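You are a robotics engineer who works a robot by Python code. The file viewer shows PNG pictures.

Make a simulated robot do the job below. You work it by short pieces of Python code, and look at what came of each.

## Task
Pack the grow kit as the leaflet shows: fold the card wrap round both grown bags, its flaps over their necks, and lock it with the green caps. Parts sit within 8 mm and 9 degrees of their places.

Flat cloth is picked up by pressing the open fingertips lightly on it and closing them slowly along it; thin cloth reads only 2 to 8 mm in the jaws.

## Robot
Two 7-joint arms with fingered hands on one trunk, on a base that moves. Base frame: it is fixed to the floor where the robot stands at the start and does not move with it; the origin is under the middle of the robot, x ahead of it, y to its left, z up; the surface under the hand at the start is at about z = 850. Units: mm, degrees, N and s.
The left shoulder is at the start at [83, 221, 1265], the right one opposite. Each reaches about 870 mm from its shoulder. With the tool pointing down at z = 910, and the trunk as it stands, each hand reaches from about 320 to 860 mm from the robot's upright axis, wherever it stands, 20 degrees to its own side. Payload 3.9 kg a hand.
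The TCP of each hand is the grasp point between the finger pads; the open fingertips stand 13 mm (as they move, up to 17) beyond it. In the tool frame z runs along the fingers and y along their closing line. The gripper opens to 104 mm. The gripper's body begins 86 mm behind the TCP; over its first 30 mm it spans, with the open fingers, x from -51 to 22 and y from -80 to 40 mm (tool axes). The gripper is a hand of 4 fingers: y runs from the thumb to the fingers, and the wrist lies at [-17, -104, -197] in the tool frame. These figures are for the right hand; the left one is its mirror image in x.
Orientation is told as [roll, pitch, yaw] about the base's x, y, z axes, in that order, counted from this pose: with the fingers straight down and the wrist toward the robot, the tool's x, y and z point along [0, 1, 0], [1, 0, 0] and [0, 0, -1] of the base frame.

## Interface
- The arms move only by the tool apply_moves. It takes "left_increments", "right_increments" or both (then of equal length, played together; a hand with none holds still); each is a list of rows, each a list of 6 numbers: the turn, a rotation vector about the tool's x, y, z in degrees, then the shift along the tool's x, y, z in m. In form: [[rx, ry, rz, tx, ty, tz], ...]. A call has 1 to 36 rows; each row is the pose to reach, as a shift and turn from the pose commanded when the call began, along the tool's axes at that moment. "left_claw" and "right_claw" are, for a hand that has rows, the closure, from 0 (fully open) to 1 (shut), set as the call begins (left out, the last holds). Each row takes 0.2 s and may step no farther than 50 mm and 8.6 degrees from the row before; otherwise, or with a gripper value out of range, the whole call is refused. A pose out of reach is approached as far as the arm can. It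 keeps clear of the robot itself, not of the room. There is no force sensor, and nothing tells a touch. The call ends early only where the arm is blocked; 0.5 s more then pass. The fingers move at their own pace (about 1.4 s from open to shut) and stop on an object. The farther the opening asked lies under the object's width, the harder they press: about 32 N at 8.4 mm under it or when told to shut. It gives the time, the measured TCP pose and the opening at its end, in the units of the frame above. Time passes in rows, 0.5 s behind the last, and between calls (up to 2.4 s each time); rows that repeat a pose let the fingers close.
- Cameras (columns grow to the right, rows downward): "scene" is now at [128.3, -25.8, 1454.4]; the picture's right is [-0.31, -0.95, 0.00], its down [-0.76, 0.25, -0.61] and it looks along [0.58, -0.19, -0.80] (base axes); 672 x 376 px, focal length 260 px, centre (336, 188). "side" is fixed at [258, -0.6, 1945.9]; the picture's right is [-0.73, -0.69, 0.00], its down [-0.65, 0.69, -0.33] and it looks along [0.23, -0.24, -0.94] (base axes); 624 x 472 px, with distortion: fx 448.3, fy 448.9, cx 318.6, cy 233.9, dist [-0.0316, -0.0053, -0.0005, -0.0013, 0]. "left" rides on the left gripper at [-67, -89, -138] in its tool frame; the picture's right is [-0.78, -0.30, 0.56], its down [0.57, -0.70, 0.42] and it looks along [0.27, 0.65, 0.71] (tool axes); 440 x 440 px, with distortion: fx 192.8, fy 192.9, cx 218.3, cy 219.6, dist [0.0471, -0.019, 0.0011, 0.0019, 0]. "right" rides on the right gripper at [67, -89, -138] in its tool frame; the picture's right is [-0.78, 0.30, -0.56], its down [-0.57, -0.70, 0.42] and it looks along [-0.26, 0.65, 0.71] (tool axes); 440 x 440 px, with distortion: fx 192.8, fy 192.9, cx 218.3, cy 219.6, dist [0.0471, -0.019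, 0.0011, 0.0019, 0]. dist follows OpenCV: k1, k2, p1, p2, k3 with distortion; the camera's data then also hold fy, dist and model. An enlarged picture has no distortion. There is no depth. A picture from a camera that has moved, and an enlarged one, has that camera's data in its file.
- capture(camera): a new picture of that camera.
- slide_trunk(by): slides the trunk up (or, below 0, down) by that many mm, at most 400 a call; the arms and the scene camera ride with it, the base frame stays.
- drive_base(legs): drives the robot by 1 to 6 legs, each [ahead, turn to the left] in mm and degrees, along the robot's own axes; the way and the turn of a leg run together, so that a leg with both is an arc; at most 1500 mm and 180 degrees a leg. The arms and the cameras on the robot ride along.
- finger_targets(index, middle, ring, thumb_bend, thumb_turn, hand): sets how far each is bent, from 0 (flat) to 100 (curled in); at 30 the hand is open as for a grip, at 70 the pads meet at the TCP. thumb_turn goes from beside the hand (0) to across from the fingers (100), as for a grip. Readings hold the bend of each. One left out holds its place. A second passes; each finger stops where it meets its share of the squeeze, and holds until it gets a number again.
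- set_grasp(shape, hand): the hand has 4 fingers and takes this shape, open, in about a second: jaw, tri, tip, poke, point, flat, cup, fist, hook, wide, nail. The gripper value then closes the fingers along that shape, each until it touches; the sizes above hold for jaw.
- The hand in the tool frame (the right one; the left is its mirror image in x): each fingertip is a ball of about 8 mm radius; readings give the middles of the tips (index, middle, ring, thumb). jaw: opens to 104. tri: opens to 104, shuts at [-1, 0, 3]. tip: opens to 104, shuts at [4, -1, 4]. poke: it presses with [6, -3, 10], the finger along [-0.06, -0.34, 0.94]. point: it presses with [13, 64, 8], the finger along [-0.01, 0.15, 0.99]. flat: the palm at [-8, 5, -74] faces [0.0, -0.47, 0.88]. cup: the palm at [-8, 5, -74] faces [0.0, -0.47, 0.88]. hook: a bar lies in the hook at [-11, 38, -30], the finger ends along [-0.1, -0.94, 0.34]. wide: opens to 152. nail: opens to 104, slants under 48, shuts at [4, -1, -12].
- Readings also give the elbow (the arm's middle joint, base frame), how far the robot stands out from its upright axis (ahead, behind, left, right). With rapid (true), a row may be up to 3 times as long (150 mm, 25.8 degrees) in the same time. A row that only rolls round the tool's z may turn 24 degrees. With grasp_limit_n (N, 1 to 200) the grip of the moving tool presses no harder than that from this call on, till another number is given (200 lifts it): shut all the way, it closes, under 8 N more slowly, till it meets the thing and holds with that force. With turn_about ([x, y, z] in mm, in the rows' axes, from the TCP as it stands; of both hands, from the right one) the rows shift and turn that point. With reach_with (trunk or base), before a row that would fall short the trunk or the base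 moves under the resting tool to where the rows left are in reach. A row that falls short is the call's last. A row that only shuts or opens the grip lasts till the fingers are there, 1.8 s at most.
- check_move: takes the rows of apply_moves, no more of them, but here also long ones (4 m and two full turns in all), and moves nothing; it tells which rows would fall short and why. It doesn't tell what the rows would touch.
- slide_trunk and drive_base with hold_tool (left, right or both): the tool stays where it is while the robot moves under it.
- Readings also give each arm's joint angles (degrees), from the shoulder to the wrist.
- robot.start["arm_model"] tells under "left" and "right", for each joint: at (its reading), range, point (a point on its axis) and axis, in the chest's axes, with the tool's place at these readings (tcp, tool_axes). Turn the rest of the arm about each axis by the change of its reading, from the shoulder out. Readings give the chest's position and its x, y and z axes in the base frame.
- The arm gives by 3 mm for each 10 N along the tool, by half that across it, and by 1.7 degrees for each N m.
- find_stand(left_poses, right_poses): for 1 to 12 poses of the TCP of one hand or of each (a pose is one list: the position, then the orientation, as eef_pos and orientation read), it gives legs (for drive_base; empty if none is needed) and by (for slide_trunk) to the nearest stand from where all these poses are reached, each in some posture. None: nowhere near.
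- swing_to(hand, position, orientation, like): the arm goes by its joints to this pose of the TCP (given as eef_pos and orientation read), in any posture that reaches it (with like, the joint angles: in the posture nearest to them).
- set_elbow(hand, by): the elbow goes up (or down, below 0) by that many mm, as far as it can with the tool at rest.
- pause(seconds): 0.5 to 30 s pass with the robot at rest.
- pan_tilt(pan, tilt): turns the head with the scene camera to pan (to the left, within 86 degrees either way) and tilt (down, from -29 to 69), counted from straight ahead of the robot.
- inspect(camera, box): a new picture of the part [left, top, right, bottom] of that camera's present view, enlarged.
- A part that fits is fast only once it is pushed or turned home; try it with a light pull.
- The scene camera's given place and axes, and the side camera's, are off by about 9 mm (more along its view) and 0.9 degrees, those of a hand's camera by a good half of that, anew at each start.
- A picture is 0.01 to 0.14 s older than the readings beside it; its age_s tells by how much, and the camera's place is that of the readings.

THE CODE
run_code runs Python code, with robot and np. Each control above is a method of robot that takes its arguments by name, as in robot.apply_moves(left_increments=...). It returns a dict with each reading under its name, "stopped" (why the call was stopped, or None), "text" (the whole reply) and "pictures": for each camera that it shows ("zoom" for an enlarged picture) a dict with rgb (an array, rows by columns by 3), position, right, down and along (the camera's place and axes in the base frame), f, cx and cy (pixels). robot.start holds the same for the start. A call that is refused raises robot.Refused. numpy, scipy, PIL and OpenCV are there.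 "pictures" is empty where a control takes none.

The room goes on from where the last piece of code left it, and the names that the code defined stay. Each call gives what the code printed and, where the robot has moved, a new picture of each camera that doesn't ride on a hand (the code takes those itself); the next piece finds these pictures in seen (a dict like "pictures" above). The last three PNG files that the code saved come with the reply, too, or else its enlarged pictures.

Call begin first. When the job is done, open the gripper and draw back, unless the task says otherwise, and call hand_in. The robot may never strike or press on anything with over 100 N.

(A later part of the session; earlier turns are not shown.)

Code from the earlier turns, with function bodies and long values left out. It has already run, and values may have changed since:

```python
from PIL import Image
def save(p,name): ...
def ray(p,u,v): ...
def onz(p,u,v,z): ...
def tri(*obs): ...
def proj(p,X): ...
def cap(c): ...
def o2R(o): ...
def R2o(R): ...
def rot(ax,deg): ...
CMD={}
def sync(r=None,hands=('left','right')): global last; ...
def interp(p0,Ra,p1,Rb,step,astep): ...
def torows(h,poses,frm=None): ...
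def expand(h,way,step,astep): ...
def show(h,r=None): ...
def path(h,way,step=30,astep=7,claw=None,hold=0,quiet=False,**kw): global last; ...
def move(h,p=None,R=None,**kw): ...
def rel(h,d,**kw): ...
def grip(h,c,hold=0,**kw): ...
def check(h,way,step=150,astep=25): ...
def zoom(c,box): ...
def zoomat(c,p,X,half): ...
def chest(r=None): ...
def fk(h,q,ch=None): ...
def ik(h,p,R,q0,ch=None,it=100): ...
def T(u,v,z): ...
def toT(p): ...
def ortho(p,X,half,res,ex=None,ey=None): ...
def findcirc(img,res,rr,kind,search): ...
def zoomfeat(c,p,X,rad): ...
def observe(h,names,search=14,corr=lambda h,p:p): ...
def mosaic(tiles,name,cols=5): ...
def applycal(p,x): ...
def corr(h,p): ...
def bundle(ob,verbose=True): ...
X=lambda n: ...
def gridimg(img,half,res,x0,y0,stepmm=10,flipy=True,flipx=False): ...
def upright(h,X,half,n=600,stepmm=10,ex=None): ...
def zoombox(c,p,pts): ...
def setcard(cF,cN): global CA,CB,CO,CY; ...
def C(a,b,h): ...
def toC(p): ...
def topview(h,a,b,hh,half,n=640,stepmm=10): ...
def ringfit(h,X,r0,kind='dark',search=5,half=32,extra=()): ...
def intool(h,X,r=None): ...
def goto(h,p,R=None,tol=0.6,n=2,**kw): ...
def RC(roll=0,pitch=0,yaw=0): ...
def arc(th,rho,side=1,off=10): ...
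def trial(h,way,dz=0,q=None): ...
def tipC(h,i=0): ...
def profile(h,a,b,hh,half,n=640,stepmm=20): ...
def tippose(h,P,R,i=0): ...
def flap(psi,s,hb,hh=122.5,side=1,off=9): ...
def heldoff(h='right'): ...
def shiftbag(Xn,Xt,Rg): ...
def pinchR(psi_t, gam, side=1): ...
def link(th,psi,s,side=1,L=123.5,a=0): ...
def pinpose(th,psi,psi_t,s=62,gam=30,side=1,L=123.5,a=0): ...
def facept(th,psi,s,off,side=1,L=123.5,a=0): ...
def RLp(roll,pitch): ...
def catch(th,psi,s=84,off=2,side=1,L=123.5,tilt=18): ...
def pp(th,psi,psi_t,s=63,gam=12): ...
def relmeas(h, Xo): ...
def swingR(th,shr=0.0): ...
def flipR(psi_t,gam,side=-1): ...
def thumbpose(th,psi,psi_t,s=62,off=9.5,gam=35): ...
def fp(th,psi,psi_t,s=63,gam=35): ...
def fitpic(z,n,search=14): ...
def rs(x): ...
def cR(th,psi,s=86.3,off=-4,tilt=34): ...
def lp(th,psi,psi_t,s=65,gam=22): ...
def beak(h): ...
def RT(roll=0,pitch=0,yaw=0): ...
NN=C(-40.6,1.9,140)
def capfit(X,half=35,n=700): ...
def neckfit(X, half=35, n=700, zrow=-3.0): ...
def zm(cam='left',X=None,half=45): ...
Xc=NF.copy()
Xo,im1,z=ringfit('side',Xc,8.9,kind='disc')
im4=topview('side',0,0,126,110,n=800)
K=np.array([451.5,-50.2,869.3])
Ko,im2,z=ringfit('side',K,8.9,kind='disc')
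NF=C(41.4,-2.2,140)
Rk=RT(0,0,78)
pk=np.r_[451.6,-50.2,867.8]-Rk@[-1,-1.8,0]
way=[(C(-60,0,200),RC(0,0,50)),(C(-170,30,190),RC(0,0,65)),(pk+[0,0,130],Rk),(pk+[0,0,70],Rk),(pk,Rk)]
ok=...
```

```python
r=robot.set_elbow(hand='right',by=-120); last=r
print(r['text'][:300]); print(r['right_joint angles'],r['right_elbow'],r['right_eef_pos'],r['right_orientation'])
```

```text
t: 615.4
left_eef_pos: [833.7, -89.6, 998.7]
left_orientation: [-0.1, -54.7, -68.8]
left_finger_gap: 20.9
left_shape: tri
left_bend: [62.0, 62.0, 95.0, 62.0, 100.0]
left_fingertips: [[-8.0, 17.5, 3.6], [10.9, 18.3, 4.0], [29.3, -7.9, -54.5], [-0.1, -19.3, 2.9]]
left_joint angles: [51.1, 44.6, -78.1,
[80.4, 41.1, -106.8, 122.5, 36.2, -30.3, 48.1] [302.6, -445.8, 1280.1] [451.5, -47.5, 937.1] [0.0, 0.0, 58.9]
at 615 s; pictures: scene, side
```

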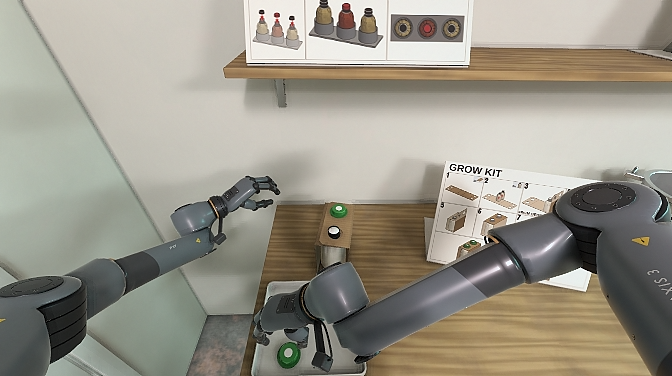

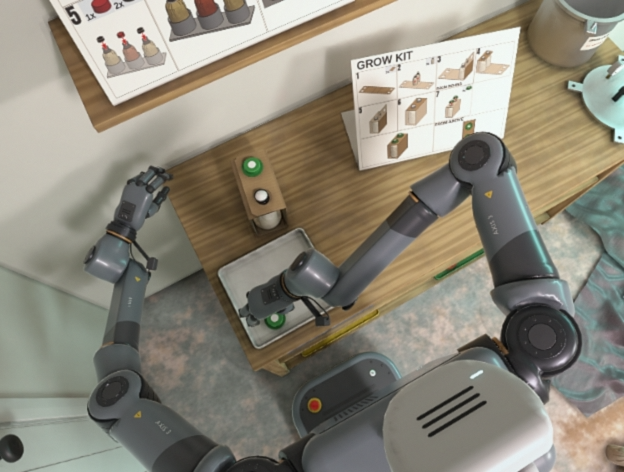

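```python
r=robot.set_elbow(hand='right',by=-60); last=r
print(r['right_joint angles'],r['right_elbow'],r['right_eef_pos'],r['right_orientation'])
goto('right',pk+[0,0,22],Rk,step=15)
K=np.array([451.6,-50.2,869.3])
Ko,im2,z=ringfit('right',K,8.9,kind='disc')
print('in tool',intool('right',Ko), 'side-based', intool('right',K))
Image.fromarray(im2).save('a.png'); save(cap('right'),'b.png')
```

```text
[67.0, 41.8, -94.1, 123.3, 41.5, -40.1, 33.7] [276.2, -457.9, 1221.0] [451.6, -46.2, 937.7] [0.0, -0.1, 58.9]
right t 618.5 pos [451.7, -46.8, 889.2] ori [0.1, -0.1, 58.8] gap 52.5 err [-0.6  1.  -2.3] J [61.6, 38.7, -96.2, 117.3, 36.2, -37.4, 32.9] elb [269.2, -445.4, 1193.0] stop None
  miss [ 0.   1.3 -0.6]
ring [450.8 -50.9 869.3] C [-297.4   63.3   17.3] r 8.9 s 11.1
in tool [-1.4 -4.  19.9] side-based [-1.7 -3.  19.9]
at 619 s; pictures: scene, side, a.png, b.png
```

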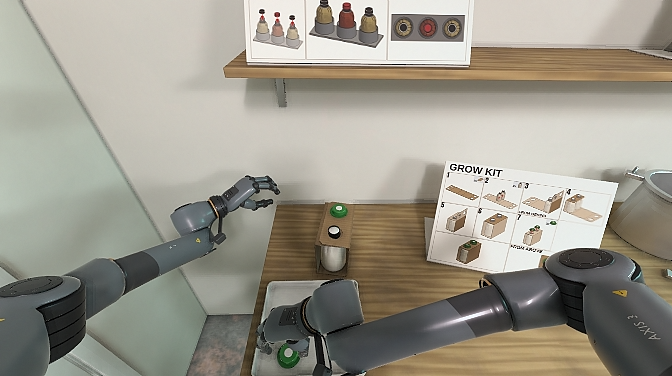

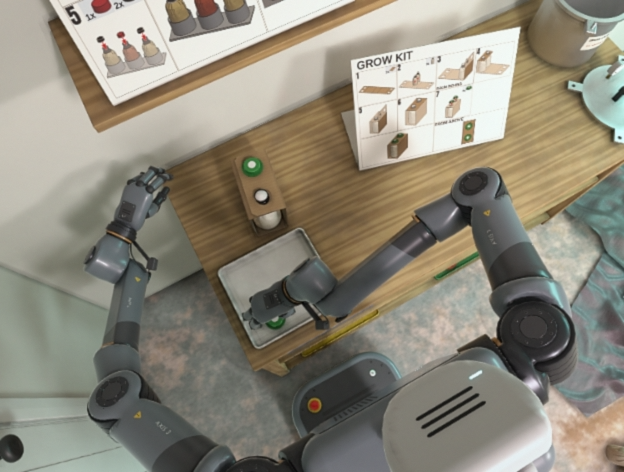

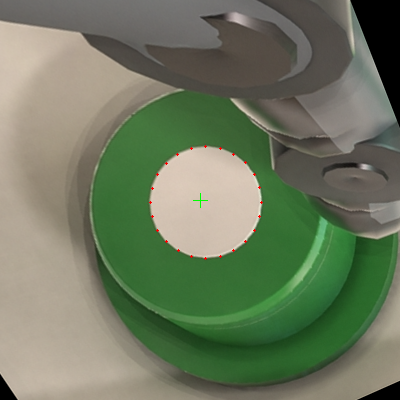

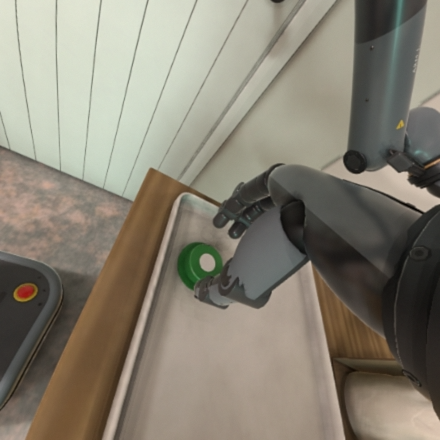

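```python
p=CMD['right'][0]+Rk@np.array([-0.5,-1.7,0]); p[2]=880
move('right',p,step=10,hold=1)
p[2]=868.3
move('right',p,step=6,hold=1)
grip('right',1.0,grasp_limit_n=20,hold=2)
print(last['right_fingertips'])
rel('right',[0,0,40],step=10,hold=1)
Kx=np.array(last['right_eef_pos'])+o2R(last['right_orientation'])@np.array([-1,-2,-1.5])
Ko,im2,z=ringfit('right',Kx,8.9,kind='disc')
print('in tool',intool('right',Ko))
Image.fromarray(im2).save('a.png'); save(cap('right'),'b.png')
```

```text
right t 619.4 pos [451.8, -48.8, 878.7] ori [0.1, -0.1, 58.8] gap 52.5 err [-0.1  0.7 -1.3] J [60.4, 38.2, -96.6, 115.8, 35.2, -36.6, 32.5] elb [267.7, -443.6, 1187.4] stop None
right t 620.3 pos [451.0, -48.7, 868.1] ori [0.0, -0.1, 58.8] gap 52.5 err [-0.9  0.8 -0.2] J [59.2, 37.3, -97.0, 114.1, 34.1, -35.7, 32.2] elb [266.3, -445.0, 1182.1] stop None
right t 622.0 pos [452.6, -48.6, 868.0] ori [0.0, -0.2, 58.8] gap 32.6 err [ 0.7  0.9 -0.3] J [59.2, 37.4, -97.0, 114.2, 34.0, -35.8, 32.2] elb [266.0, -444.2, 1179.5] stop None
[[9.2, 21.7, 4.1], [-11.1, 25.9, 4.2], [-29.9, -7.2, -58.5], [-0.5, -25.9, 2.7]]
right t 623.2 pos [450.6, -47.2, 907.1] ori [0.0, -0.1, 58.8] gap 31.4 err [-1.3  2.3 -1.2] J [62.9, 40.1, -95.0, 119.9, 38.0, -38.8, 32.7] elb [268.1, -451.8, 1201.7] stop None
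ring [451.7 -47.7 908.6] C [-298.1   66.5   56.6] r 8.8 s 9.0
in tool [-1.2  0.1 -1.5]
at 623 s; pictures: scene, side, a.png, b.png
```

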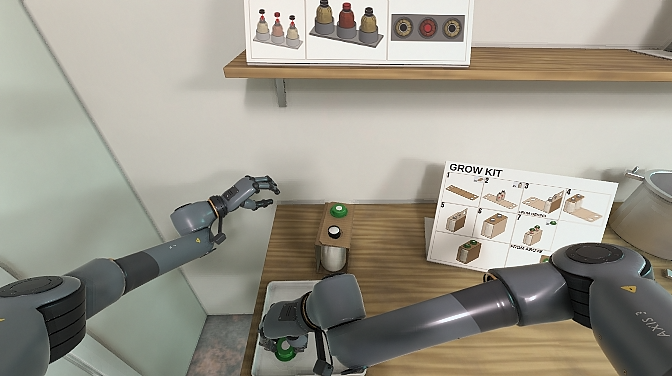

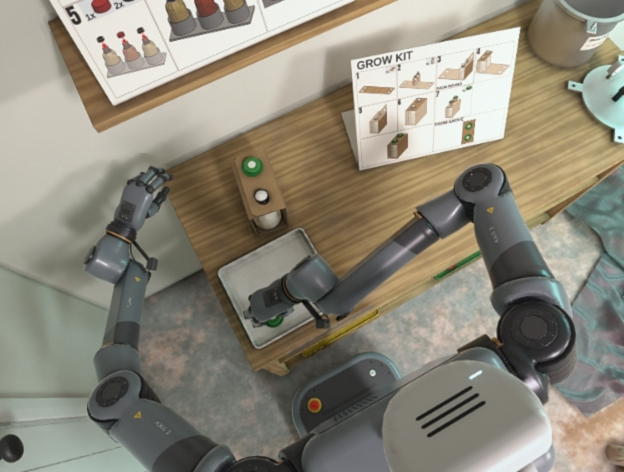

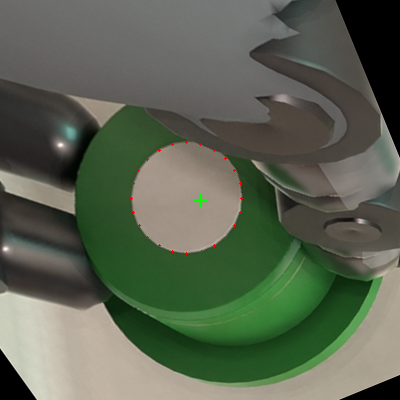

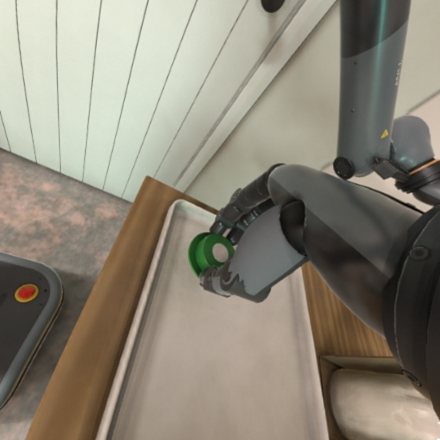

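```python
img=topview('side',-40.6,1.5,140,30,n=600)
Image.fromarray(img if isinstance(img,np.ndarray) else img[0]).save('a.png')
p=corr('side',cap('side')); z=corr('side',zoomfeat('side',p,NN,32)); res=32/200
img,back=ortho(z,NN,32,res,-CB,-CA)
Rk2=RC(0,0,45)
p0=CMD['right'][0].copy(); p0[2]=1045
hov=C(-40.6,1.3,140)+[0,0,26]-Rk2@np.array([-1.2,0,0])
way=[(p0,Rk),(C(-150,20,193),RC(0,0,55)),(hov+[0,0,27],Rk2),(hov,Rk2)]
print(check('right',way,step=60)); trial('right',way)
print(toC(corr('left',cap('left'))['position']))
```

```text
every row is in reach
right fingertips at the last pose, as now bent (base frame): [[670.0, -204.0, 1013.0], [679.0, -223.0, 1013.0], [657.0, -250.0, 1082.0], [628.0, -229.0, 1014.0]]
 q [ 72.  47. -80. 133.  59. -51.  29.] e 0.0 0.0 elbT [ 413. -354. 1264.] wristT [ 438.   -3. 1242.]
 q [ 66.  51. -73. 121.  52. -56.  44.] e 0.0 0.0 elbT [ 397. -377. 1250.] wristT [ 524.  -50. 1242.]
 q [ 67.  46. -70. 102.  57. -55.  39.] e 0.0 0.0 elbT [ 409. -356. 1247.] wristT [ 615.  -70. 1242.]
 q [ 64.  44. -70. 101.  53. -54.  38.] e 0.0 0.0 elbT [ 406. -353. 1227.] wristT [ 615.  -70. 1215.]
[-103.6  258.4  149.6]
at 623 s; pictures: scene, side, a.png
```

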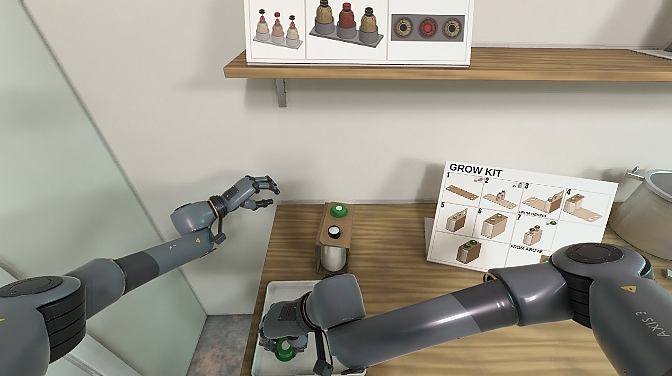

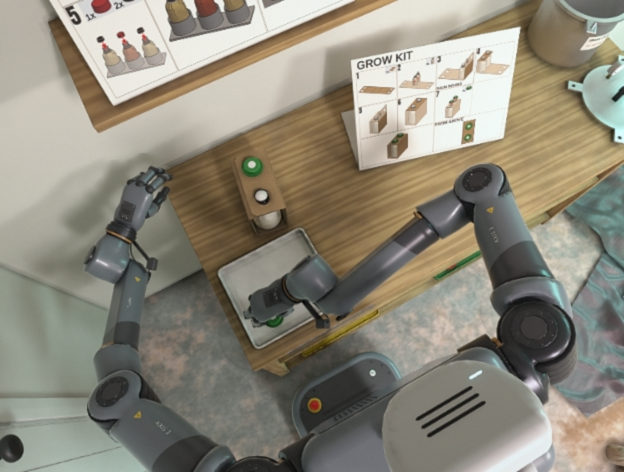

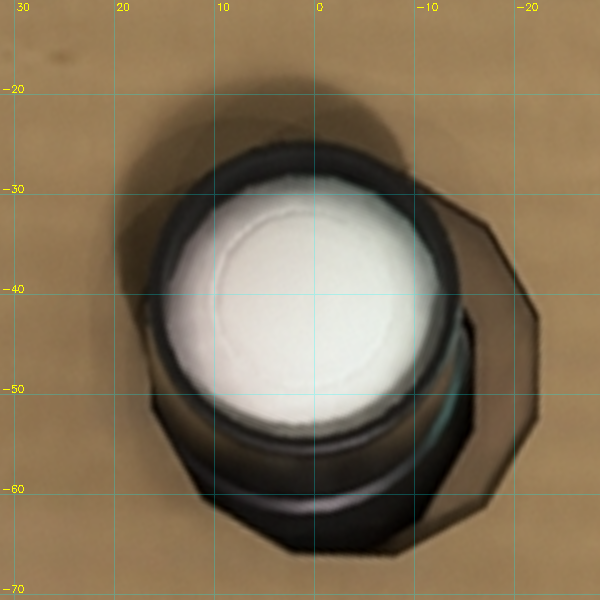

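```python
NN=C(-40.3,1.1,140)
hov=NN+[0,0,24]-Rk2@np.array([-1.2,0,0])
way=[(p0,Rk),(C(-150,20,193),RC(0,0,55)),(hov+[0,0,29],Rk2)]
ok=path('right',way,step=25,astep=5)
if ok: move('right',hov,Rk2,step=10,hold=2)
im,ex,off=neckfit(NN)
Image.fromarray(im).save('a.png')
```

```text
right t 627.3 pos [653.2, -221.5, 1043.5] ori [0.1, 0.0, 18.3] gap 31.5 err [ 1.6 -0.1 -1.5] J [78.2, 49.5, -83.1, 102.7, 60.9, -46.8, 44.2] elb [275.2, -472.9, 1292.5] stop None
right t 628.3 pos [650.8, -220.6, 1015.8] ori [0.0, -0.1, 18.3] gap 31.5 err [-0.8  0.8 -0.2] J [75.3, 47.9, -84.2, 101.1, 56.9, -44.9, 45.5] elb [278.0, -470.6, 1278.8] stop None
ex -0.971 -0.238 flange -12.8..16.9 neck -16.1..-35.0 off 27.55; bottom L 999.0 R 1012.0 top 1015.1
at 628 s; pictures: scene, side, a.png
```

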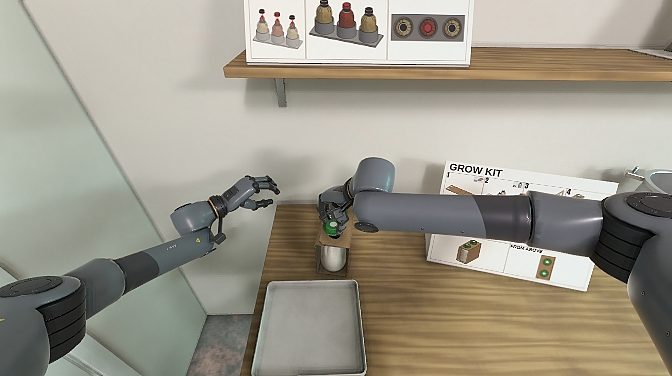

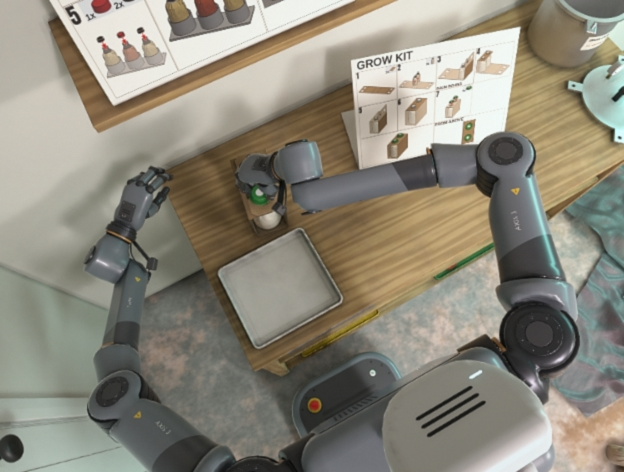

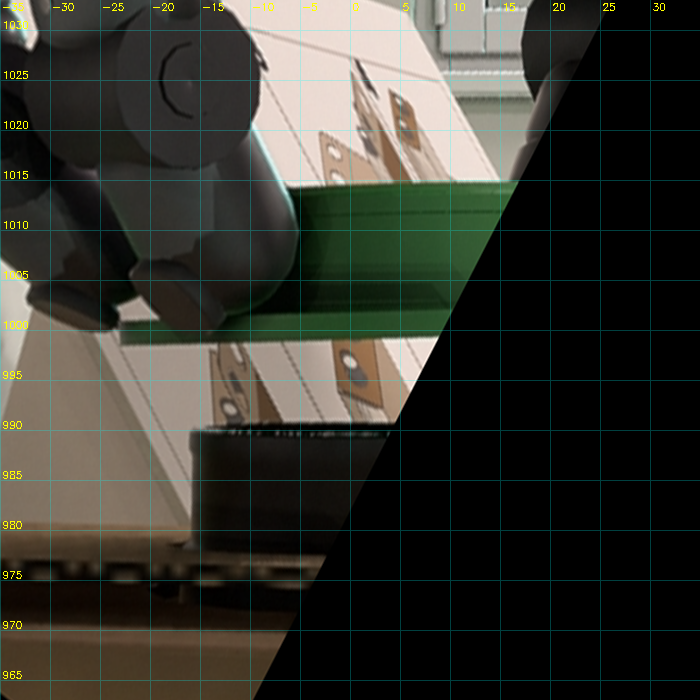

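```python
PB2=(C(-20,200,146),RC(0,-55,-42)); PA2=(C(-143,182,146),RC(0,-55,-5))
print(check('left',[PB2,PA2],step=50))
path('left',[PB2],step=25,astep=5,hold=2)
imB,exB,offB=neckfit(NN)
path('left',[PA2],step=25,astep=5,hold=2)
imA,exA,offA=neckfit(NN)
mosaic([imB,imA],'a.png',cols=2)
print(np.linalg.solve([[exA@CA,exA@CB],[exB@CA,exB@CB]],[offA,offB]))
```

```text
every row is in reach
left fingertips at the last pose, as now bent (base frame): [[650.0, -28.0, 1011.0], [660.0, -11.0, 1011.0], [618.0, 37.0, 1024.0], [636.0, -9.0, 982.0]]
left t 629.8 pos [761.0, -53.3, 998.6] ori [-0.1, -54.7, -68.7] gap 20.9 err [1.  1.  0.6] J [36.9, 60.6, -67.0, 78.2, 34.4, 39.9, 32.3] elb [425.2, 324.2, 1179.0] stop None
ex -0.876 -0.483 flange -21.2..26.7 neck -17.8..13.0 off 5.15; bottom L 1000.8 R 1001.5 top 1016.6
left t 632.2 pos [642.8, -14.0, 999.4] ori [-0.2, -54.7, -31.6] gap 20.9 err [0.6 0.8 1.4] J [-22.2, 9.1, -12.3, 123.7, 25.3, -9.6, -19.7] elb [131.6, 228.2, 1013.3] stop None
ex -0.434 -0.901 flange -26.7..24.5 neck -16.7..14.2 off 0.10; bottom L 1000.0 R 1000.6 top 1016.0
[-7.9  3.7]
at 632 s; pictures: scene, side, a.png
```

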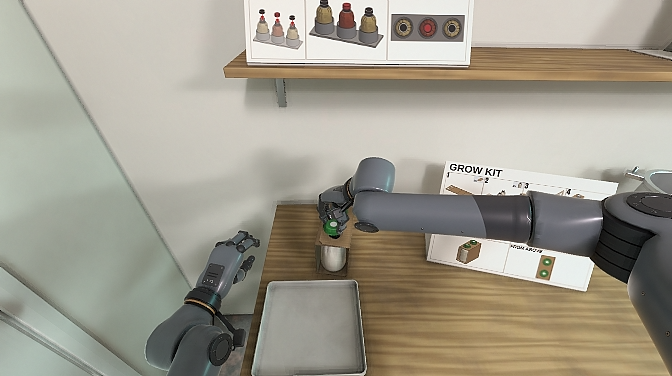

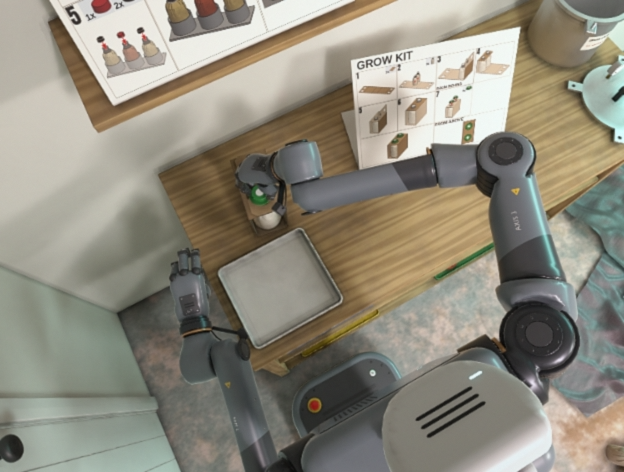

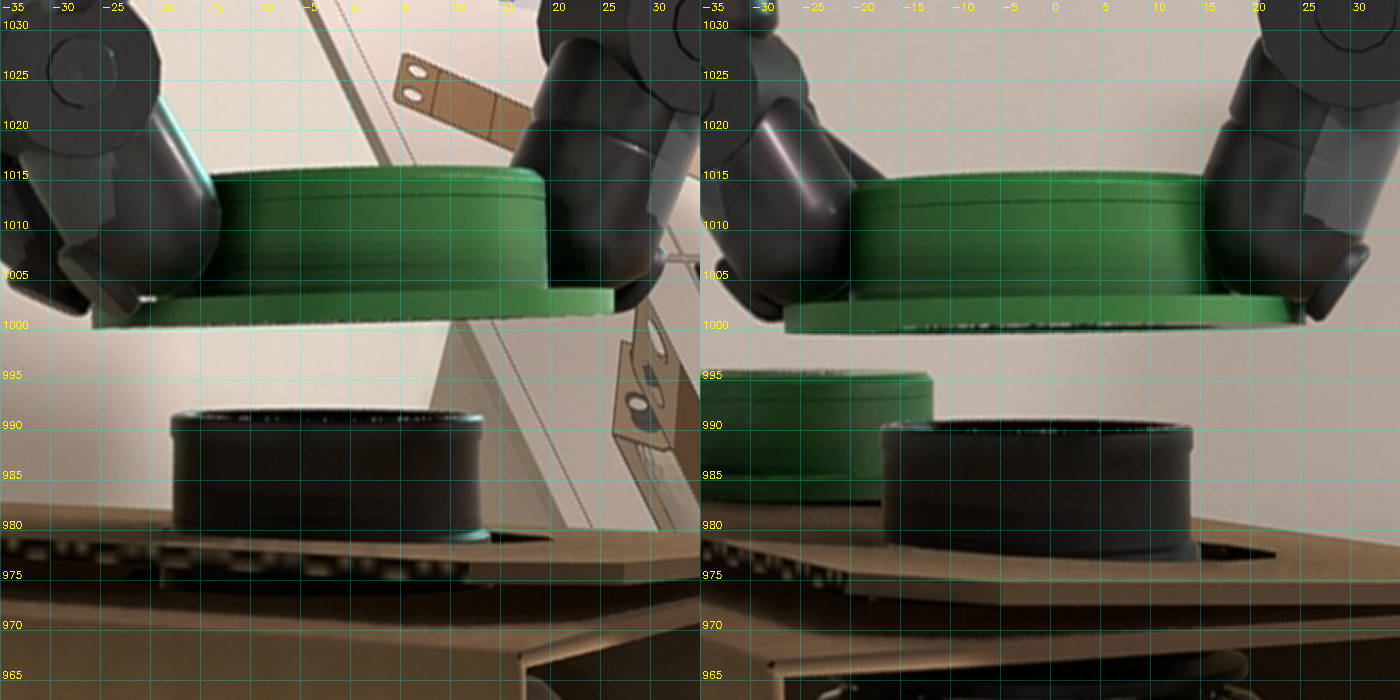

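```python
from scipy.spatial.transform import Rotation as Rot_
Rn=Rot_.from_rotvec(np.radians(-1.5)*CB+np.radians(0.25)*CA).as_matrix()@CMD['right'][1]
move('right',CMD['right'][0]+3.0*CA-0.8*CB+[0,0,-5],Rn,step=4,hold=3)
imA,exA,offA=neckfit(NN)
path('left',[PB2],step=25,astep=5,hold=2)
imB,exB,offB=neckfit(NN)
mosaic([imB,imA],'a.png',cols=2)
```

```text
right t 633.3 pos [654.0, -222.4, 1009.8] ori [-0.8, -1.2, 17.9] gap 31.5 err [ 0.1  1.1 -1.2] J [74.3, 47.8, -84.4, 101.1, 53.5, -44.4, 47.2] elb [273.2, -472.0, 1276.0] stop None
ex -0.434 -0.901 flange -35.0..23.2 neck -16.7..14.2 off -4.65; bottom L 983.5 R 994.9 top 1010.2
left t 635.6 pos [761.8, -53.7, 998.7] ori [-0.5, -55.0, -68.3] gap 20.9 err [1.8 0.6 0.7] J [39.5, 61.9, -71.1, 79.2, 39.6, 40.8, 29.3] elb [430.2, 323.2, 1187.5] stop None
ex -0.873 -0.488 flange -27.0..25.0 neck -17.2..13.8 off 0.70; bottom L 995.9 R 996.0 top 1011.2
at 636 s; pictures: scene, side, a.png
```

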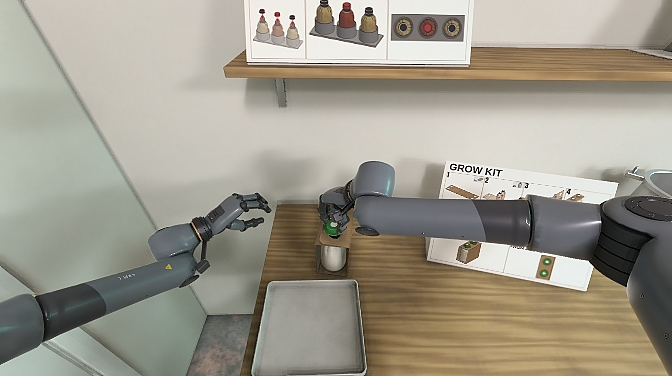

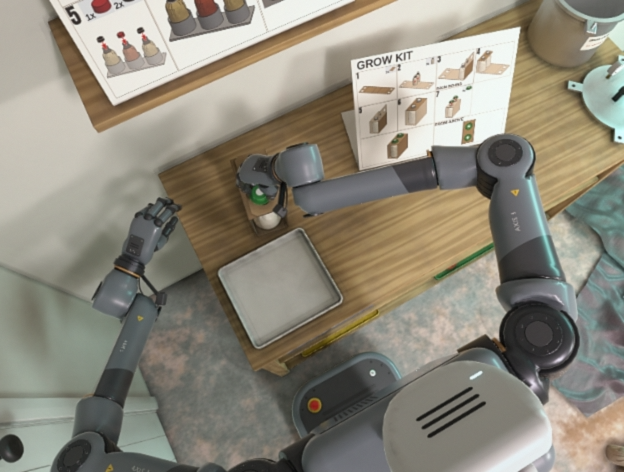

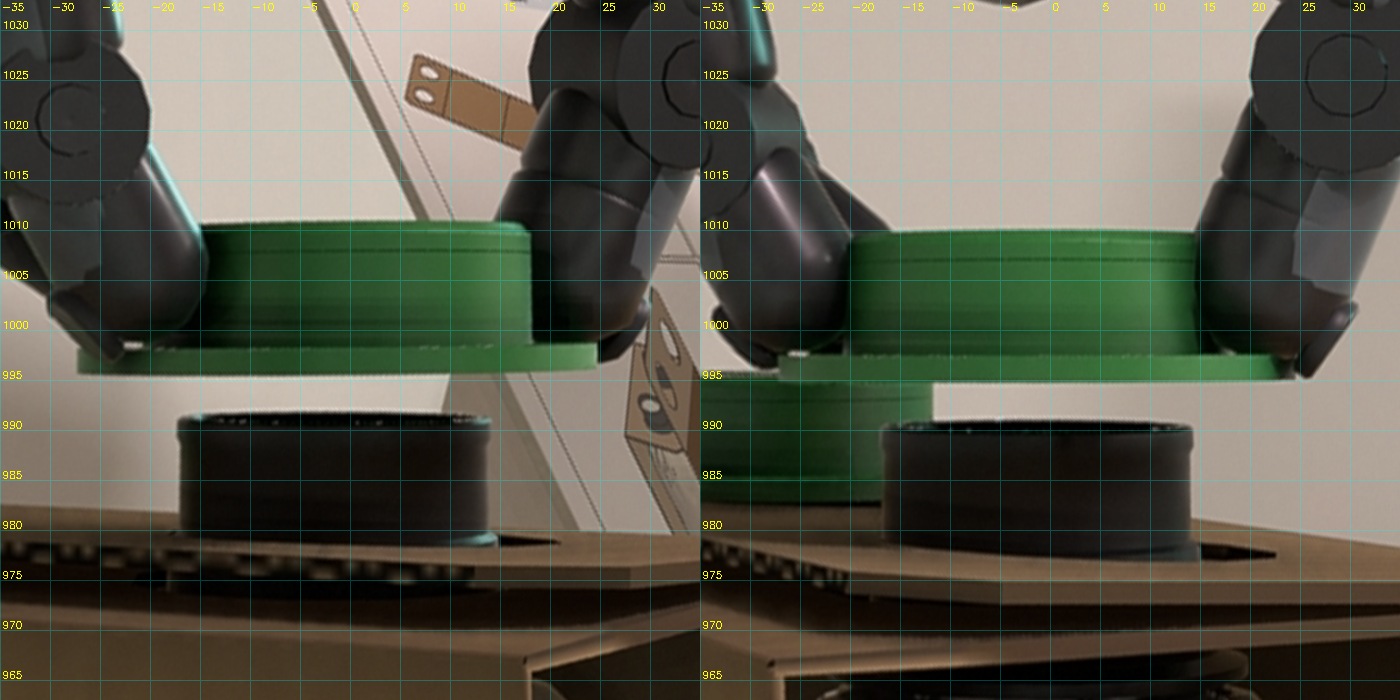

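```python
z1=CMD['right'][0][2]; print(z1)
ims=[]
for d in (6,10,14,18,21):
    p=CMD['right'][0].copy(); p[2]=z1-d
    move('right',p,step=2.5,hold=2,quiet=True)
    print(d,'cmd',toC(CMD['right'][0]),'meas',toC(last['right_eef_pos']),last['right_finger_gap'],last['right_orientation'])
    im,z,ex=upright('left',NN+[0,0,-3],35,n=700,stepmm=5); ims.append(im)
mosaic([i[120:520] for i in ims],'a.png',cols=2)
```

```text
1011.0414995297986
6 cmd [-38.1   1.1 153. ] meas [-38.8   1.5 151.4] 29.9 [-0.8, -1.2, 17.9]
10 cmd [-38.1   1.1 149. ] meas [-40.2   2.1 146.1] 29.5 [-0.8, -1.2, 17.9]
14 cmd [-38.1   1.1 145. ] meas [-39.4   0.6 143.6] 29.5 [-0.8, -1.2, 17.9]
18 cmd [-38.1   1.1 141. ] meas [-38.7   1.5 142.5] 29.5 [-0.8, -1.4, 18.0]
21 cmd [-38.1   1.1 138. ] meas [-38.6   1.7 142.3] 29.5 [-0.9, -1.5, 17.9]
at 641 s; pictures: scene, side, a.png
```

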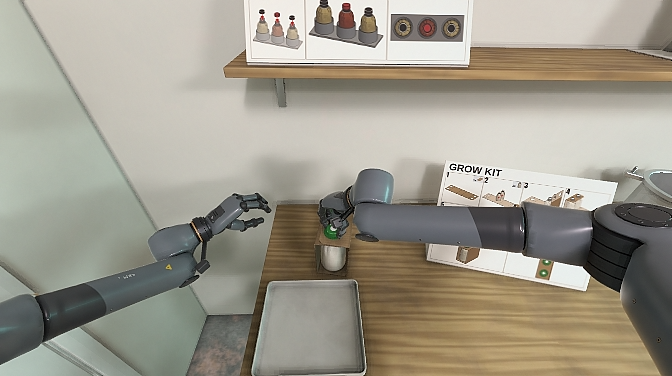

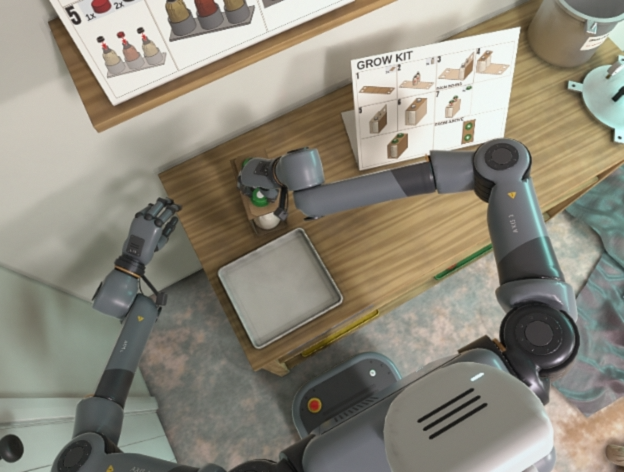

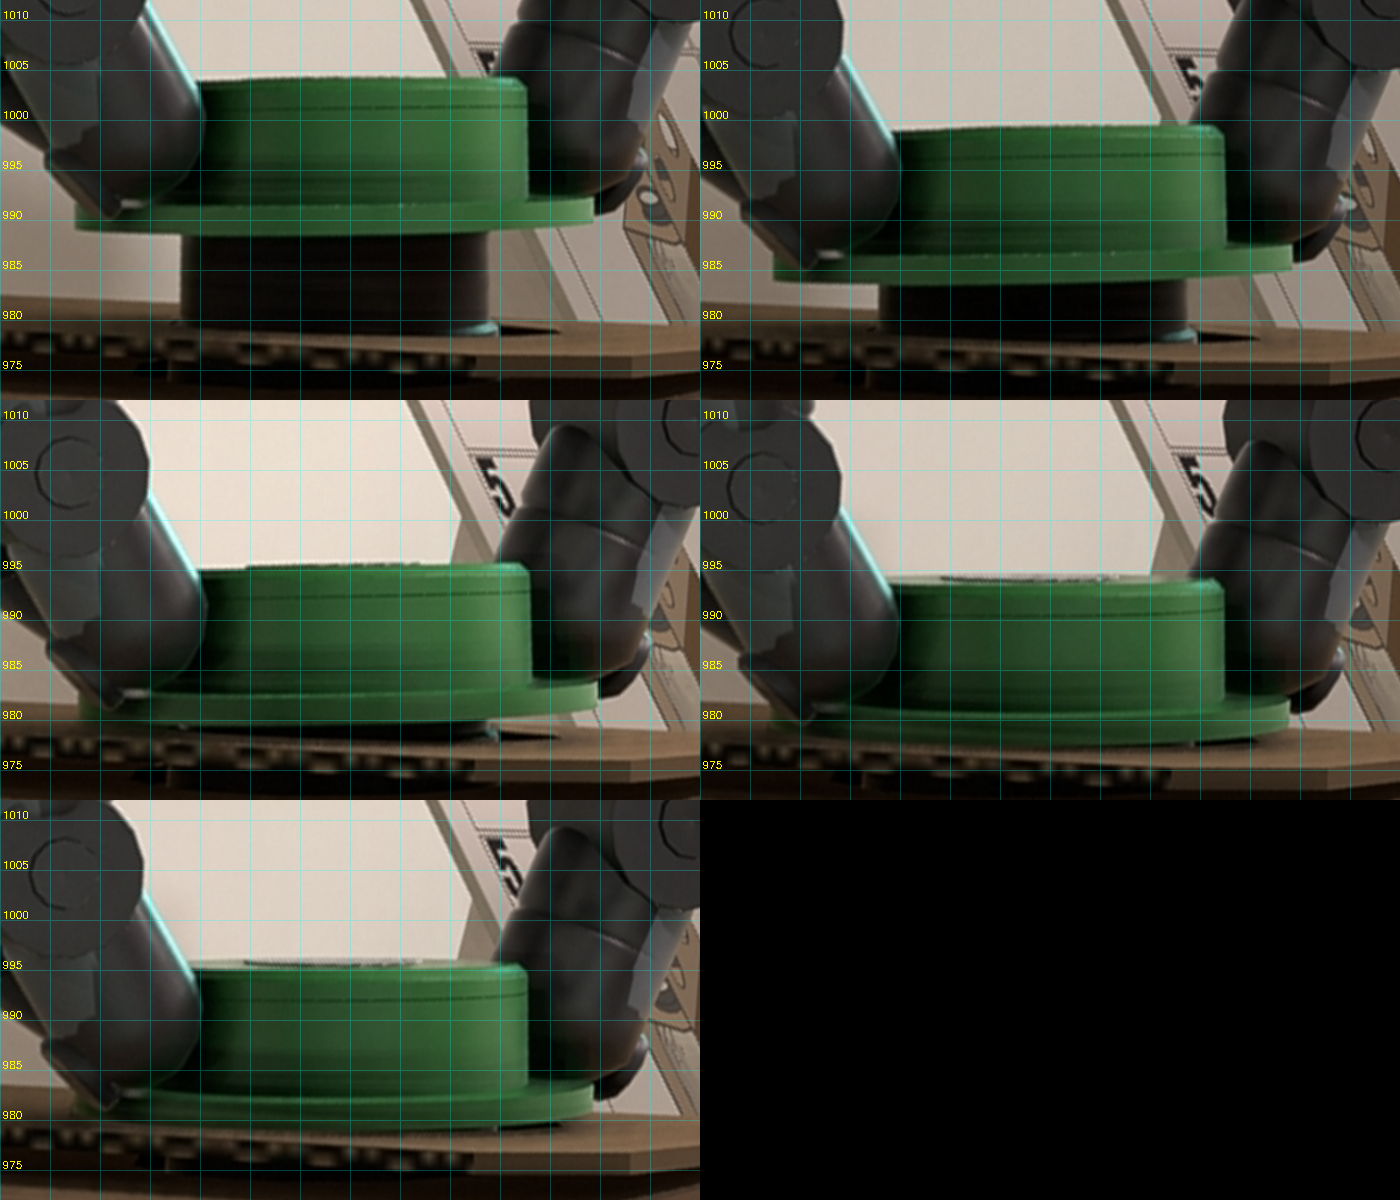

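```python
ims=[]
for zt in (986.5,983.5,990,995,997.5,999):
    p=CMD['right'][0].copy(); p[2]=zt
    move('right',p,step=2.5,hold=3,quiet=True)
    print(zt,'cmd',toC(CMD['right'][0]),'meas',toC(last['right_eef_pos']),last['right_finger_gap'],last['right_orientation'])
    if zt in (983.5,995,997.5,999):
        im,z,ex=upright('left',NN+[0,0,-3],35,n=700,stepmm=5); ims.append(np.clip(255*(im/255.)**0.7,0,255).astype(np.uint8))
mosaic([i[200:600] for i in ims],'a.png',cols=2)
```

```text
986.5 cmd [-38.1   1.1 134.5] meas [-38.8   1.7 142. ] 29.5 [-1.0, -1.6, 17.8]
983.5 cmd [-38.1   1.1 131.5] meas [-38.8   3.  142.2] 29.9 [-0.9, -1.7, 17.9]
990 cmd [-38.1   1.1 138. ] meas [-38.9   2.8 142.3] 29.6 [-0.8, -1.5, 17.9]
995 cmd [-38.1   1.1 143. ] meas [-41.2   1.4 143.7] 29.2 [-0.8, -1.3, 17.8]
997.5 cmd [-38.1   1.1 145.5] meas [-38.7   2.1 143.9] 29.1 [-0.9, -1.1, 17.9]
999 cmd [-38.1   1.1 147. ] meas [-39.    0.8 145.6] 29.1 [-0.9, -1.2, 18.0]
at 647 s; pictures: scene, side, a.png
```

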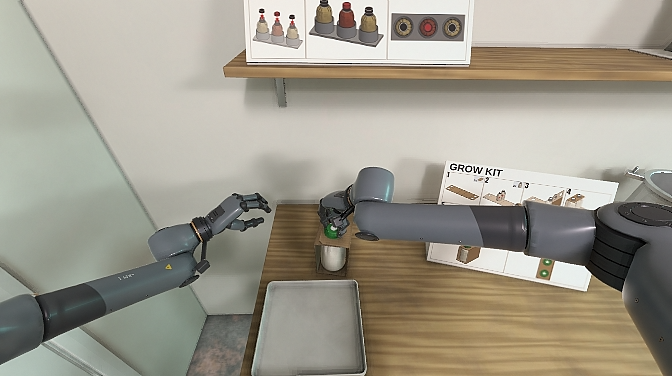

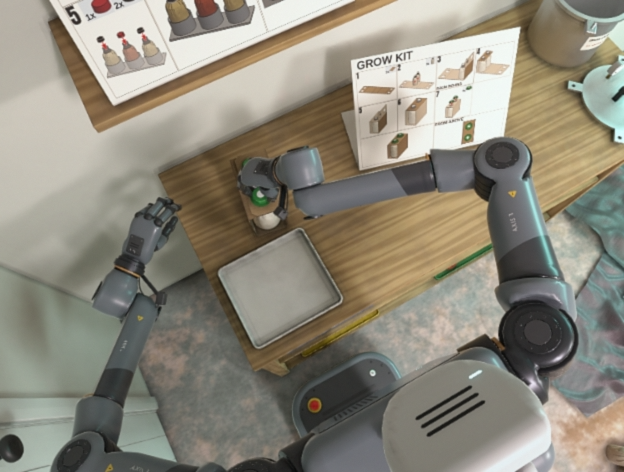

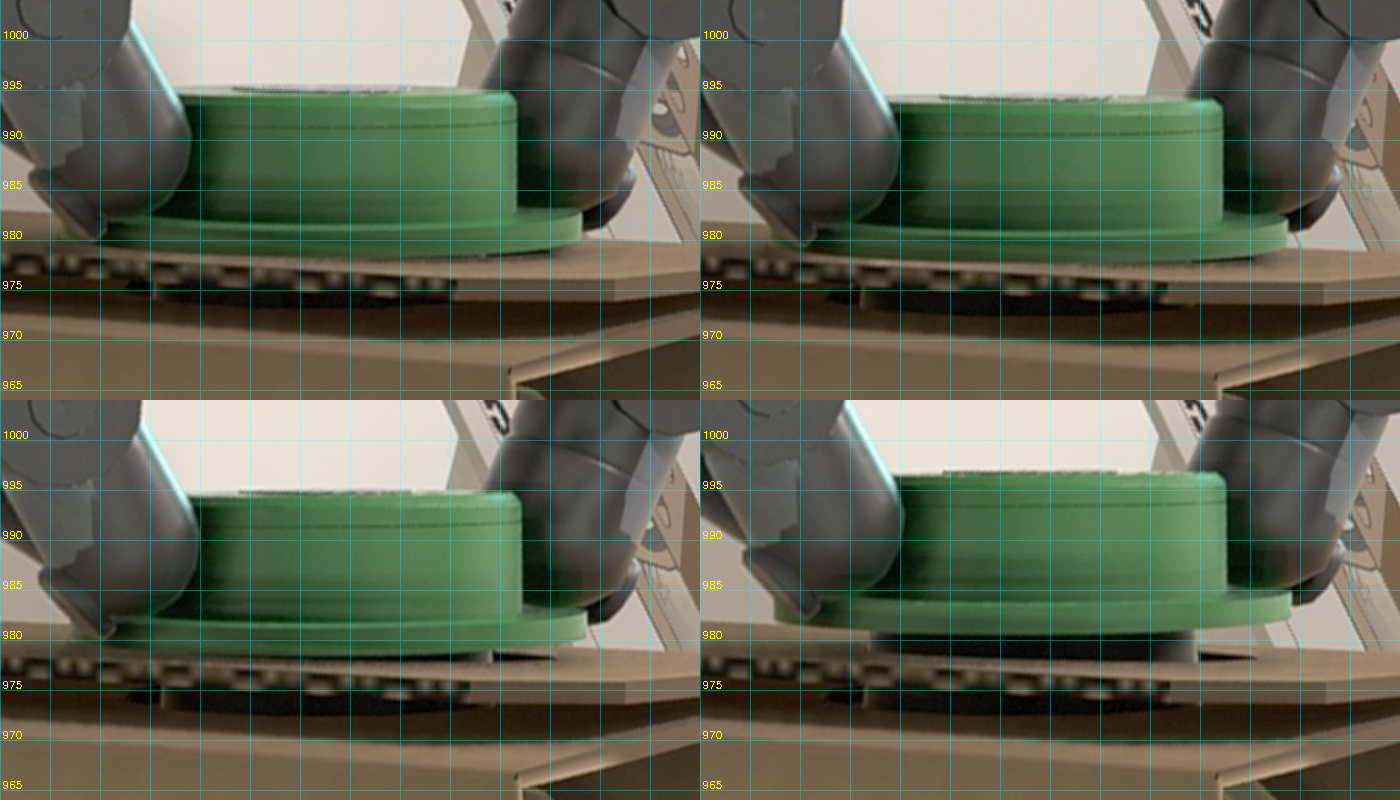

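```python
Xc=NN.copy(); Xc[2]=998.5
Xo,im1,z=ringfit('side',Xc,8.9,kind='disc')
rel('right',0.5*CB,hold=1,quiet=True)
for zt in (996.5,994.5):
    p=CMD['right'][0].copy(); p[2]=zt
    move('right',p,hold=2,quiet=True)
    print('cmd',toC(CMD['right'][0]),'meas',toC(last['right_eef_pos']),last['right_orientation'])
grip('right',0.58,hold=1,quiet=True); print(last['right_finger_gap'])
grip('right',0.50,hold=1,quiet=True); print(last['right_finger_gap'])
rel('right',[0,0,25],step=8,quiet=True)
rel('right',[0,0,35],step=15)
im,z,ex=upright('left',C(0,0,125),100,n=900,stepmm=10)
Image.fromarray(im).save('a.png')
```

```text
ring [ 652.3 -222.8  998.5] C [-40.    1.1 146.5] r 9.1 s 7.6
cmd [-38.1   1.6 144.5] meas [-38.1   2.7 142. ] [-0.9, -1.2, 18.0]
cmd [-38.1   1.6 142.5] meas [-38.1   3.  141.7] [-0.9, -1.2, 18.0]
43.5
50.2
right t 653.3 pos [653.3, -221.8, 1053.1] ori [-0.9, -1.2, 18.0] gap 50.2 err [-0.9  1.3 -1.4] J [77.4, 49.8, -81.7, 103.4, 58.8, -47.7, 45.1] elb [274.2, -476.7, 1295.4] stop None
at 653 s; pictures: scene, side, a.png
```

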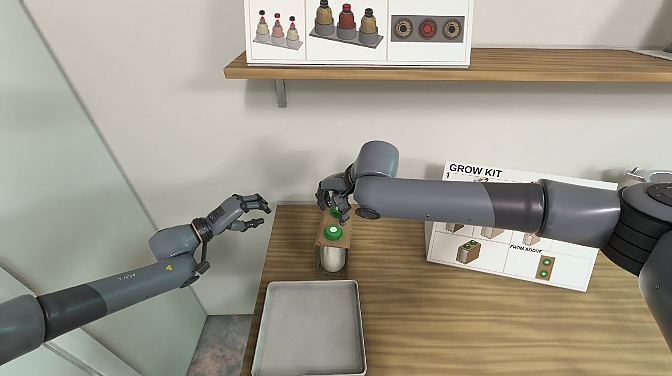

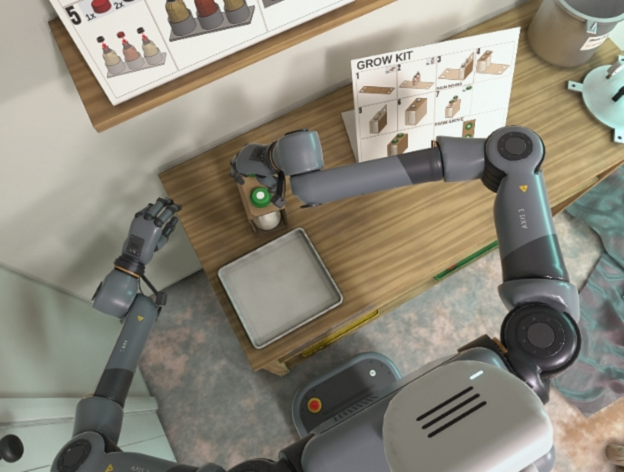

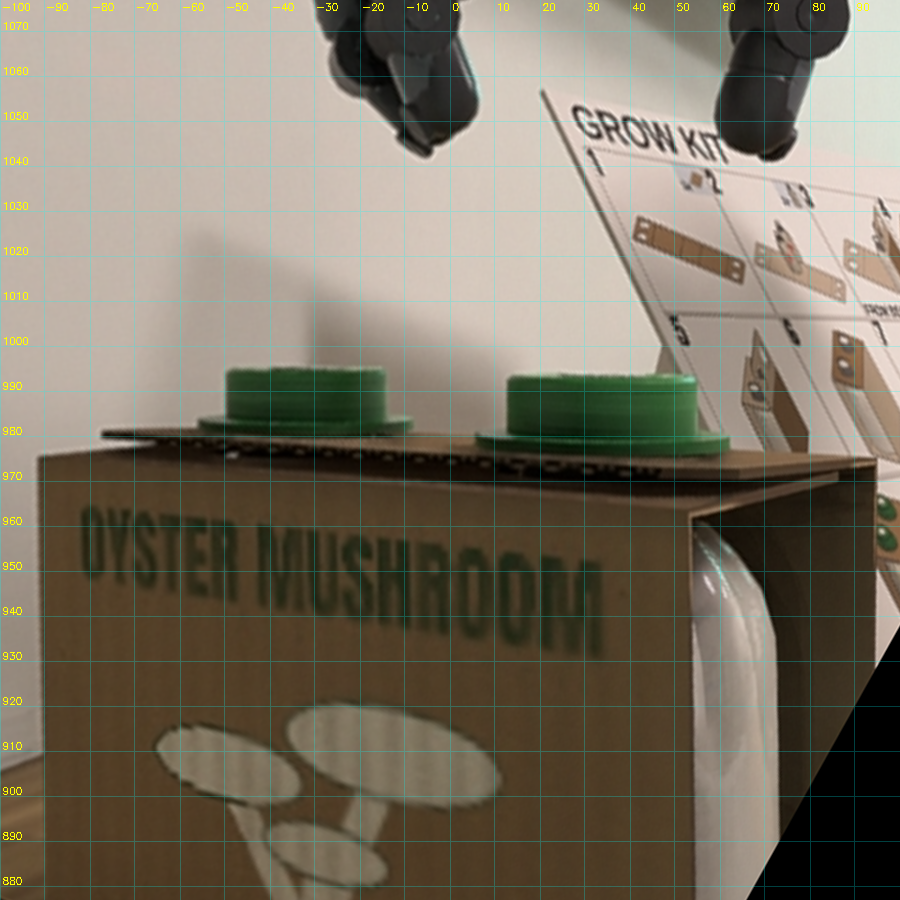

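```python
way=[(C(-60,-10,230),RC(0,0,40)),(C(-220,-130,250),RC(0,0,25))]
print(check('right',way,step=60))
path('right',way,step=25,astep=5,hold=1)
for X_ in (C(41.4,-2.2,143.5),C(-40,1.5,143.5)):
    Xo,im1,z=ringfit('side',X_,8.9,kind='disc')
im4=topview('side',0,0,126,110,n=800)
Image.fromarray(im4 if isinstance(im4,np.ndarray) else im4[0]).save('a.png')
Image.fromarray(profile('side',-83,0,65,90,n=800,stepmm=10)).save('b.png')
r=robot.inspect(camera='scene',box=[420,155,625,295]); save(r['pictures']['zoom'],'c.png')
```

```text
every row is in reach
right fingertips at the last pose, as now bent (base frame): [[466.0, -248.0, 1097.0], [465.0, -269.0, 1097.0], [424.0, -287.0, 1155.0], [397.0, -256.0, 1098.0]]
right t 656.9 pos [431.0, -257.3, 1101.3] ori [0.1, 0.1, -1.8] gap 50.3 err [-1.5  1.  -0.7] J [10.9, 6.0, -27.4, 143.8, 1.1, -114.3, 16.4] elb [133.9, -295.0, 1011.8] stop None
ring [ 723.7 -261.9  995.5] C [ 41.5  -1.6 143.5] r 9.0 s 11.4
ring [ 651.7 -220.6  995.5] C [-41.5   2.7 143.5] r 9.0 s 11.8
at 657 s; pictures: scene, side, a.png, b.png, c.png
```

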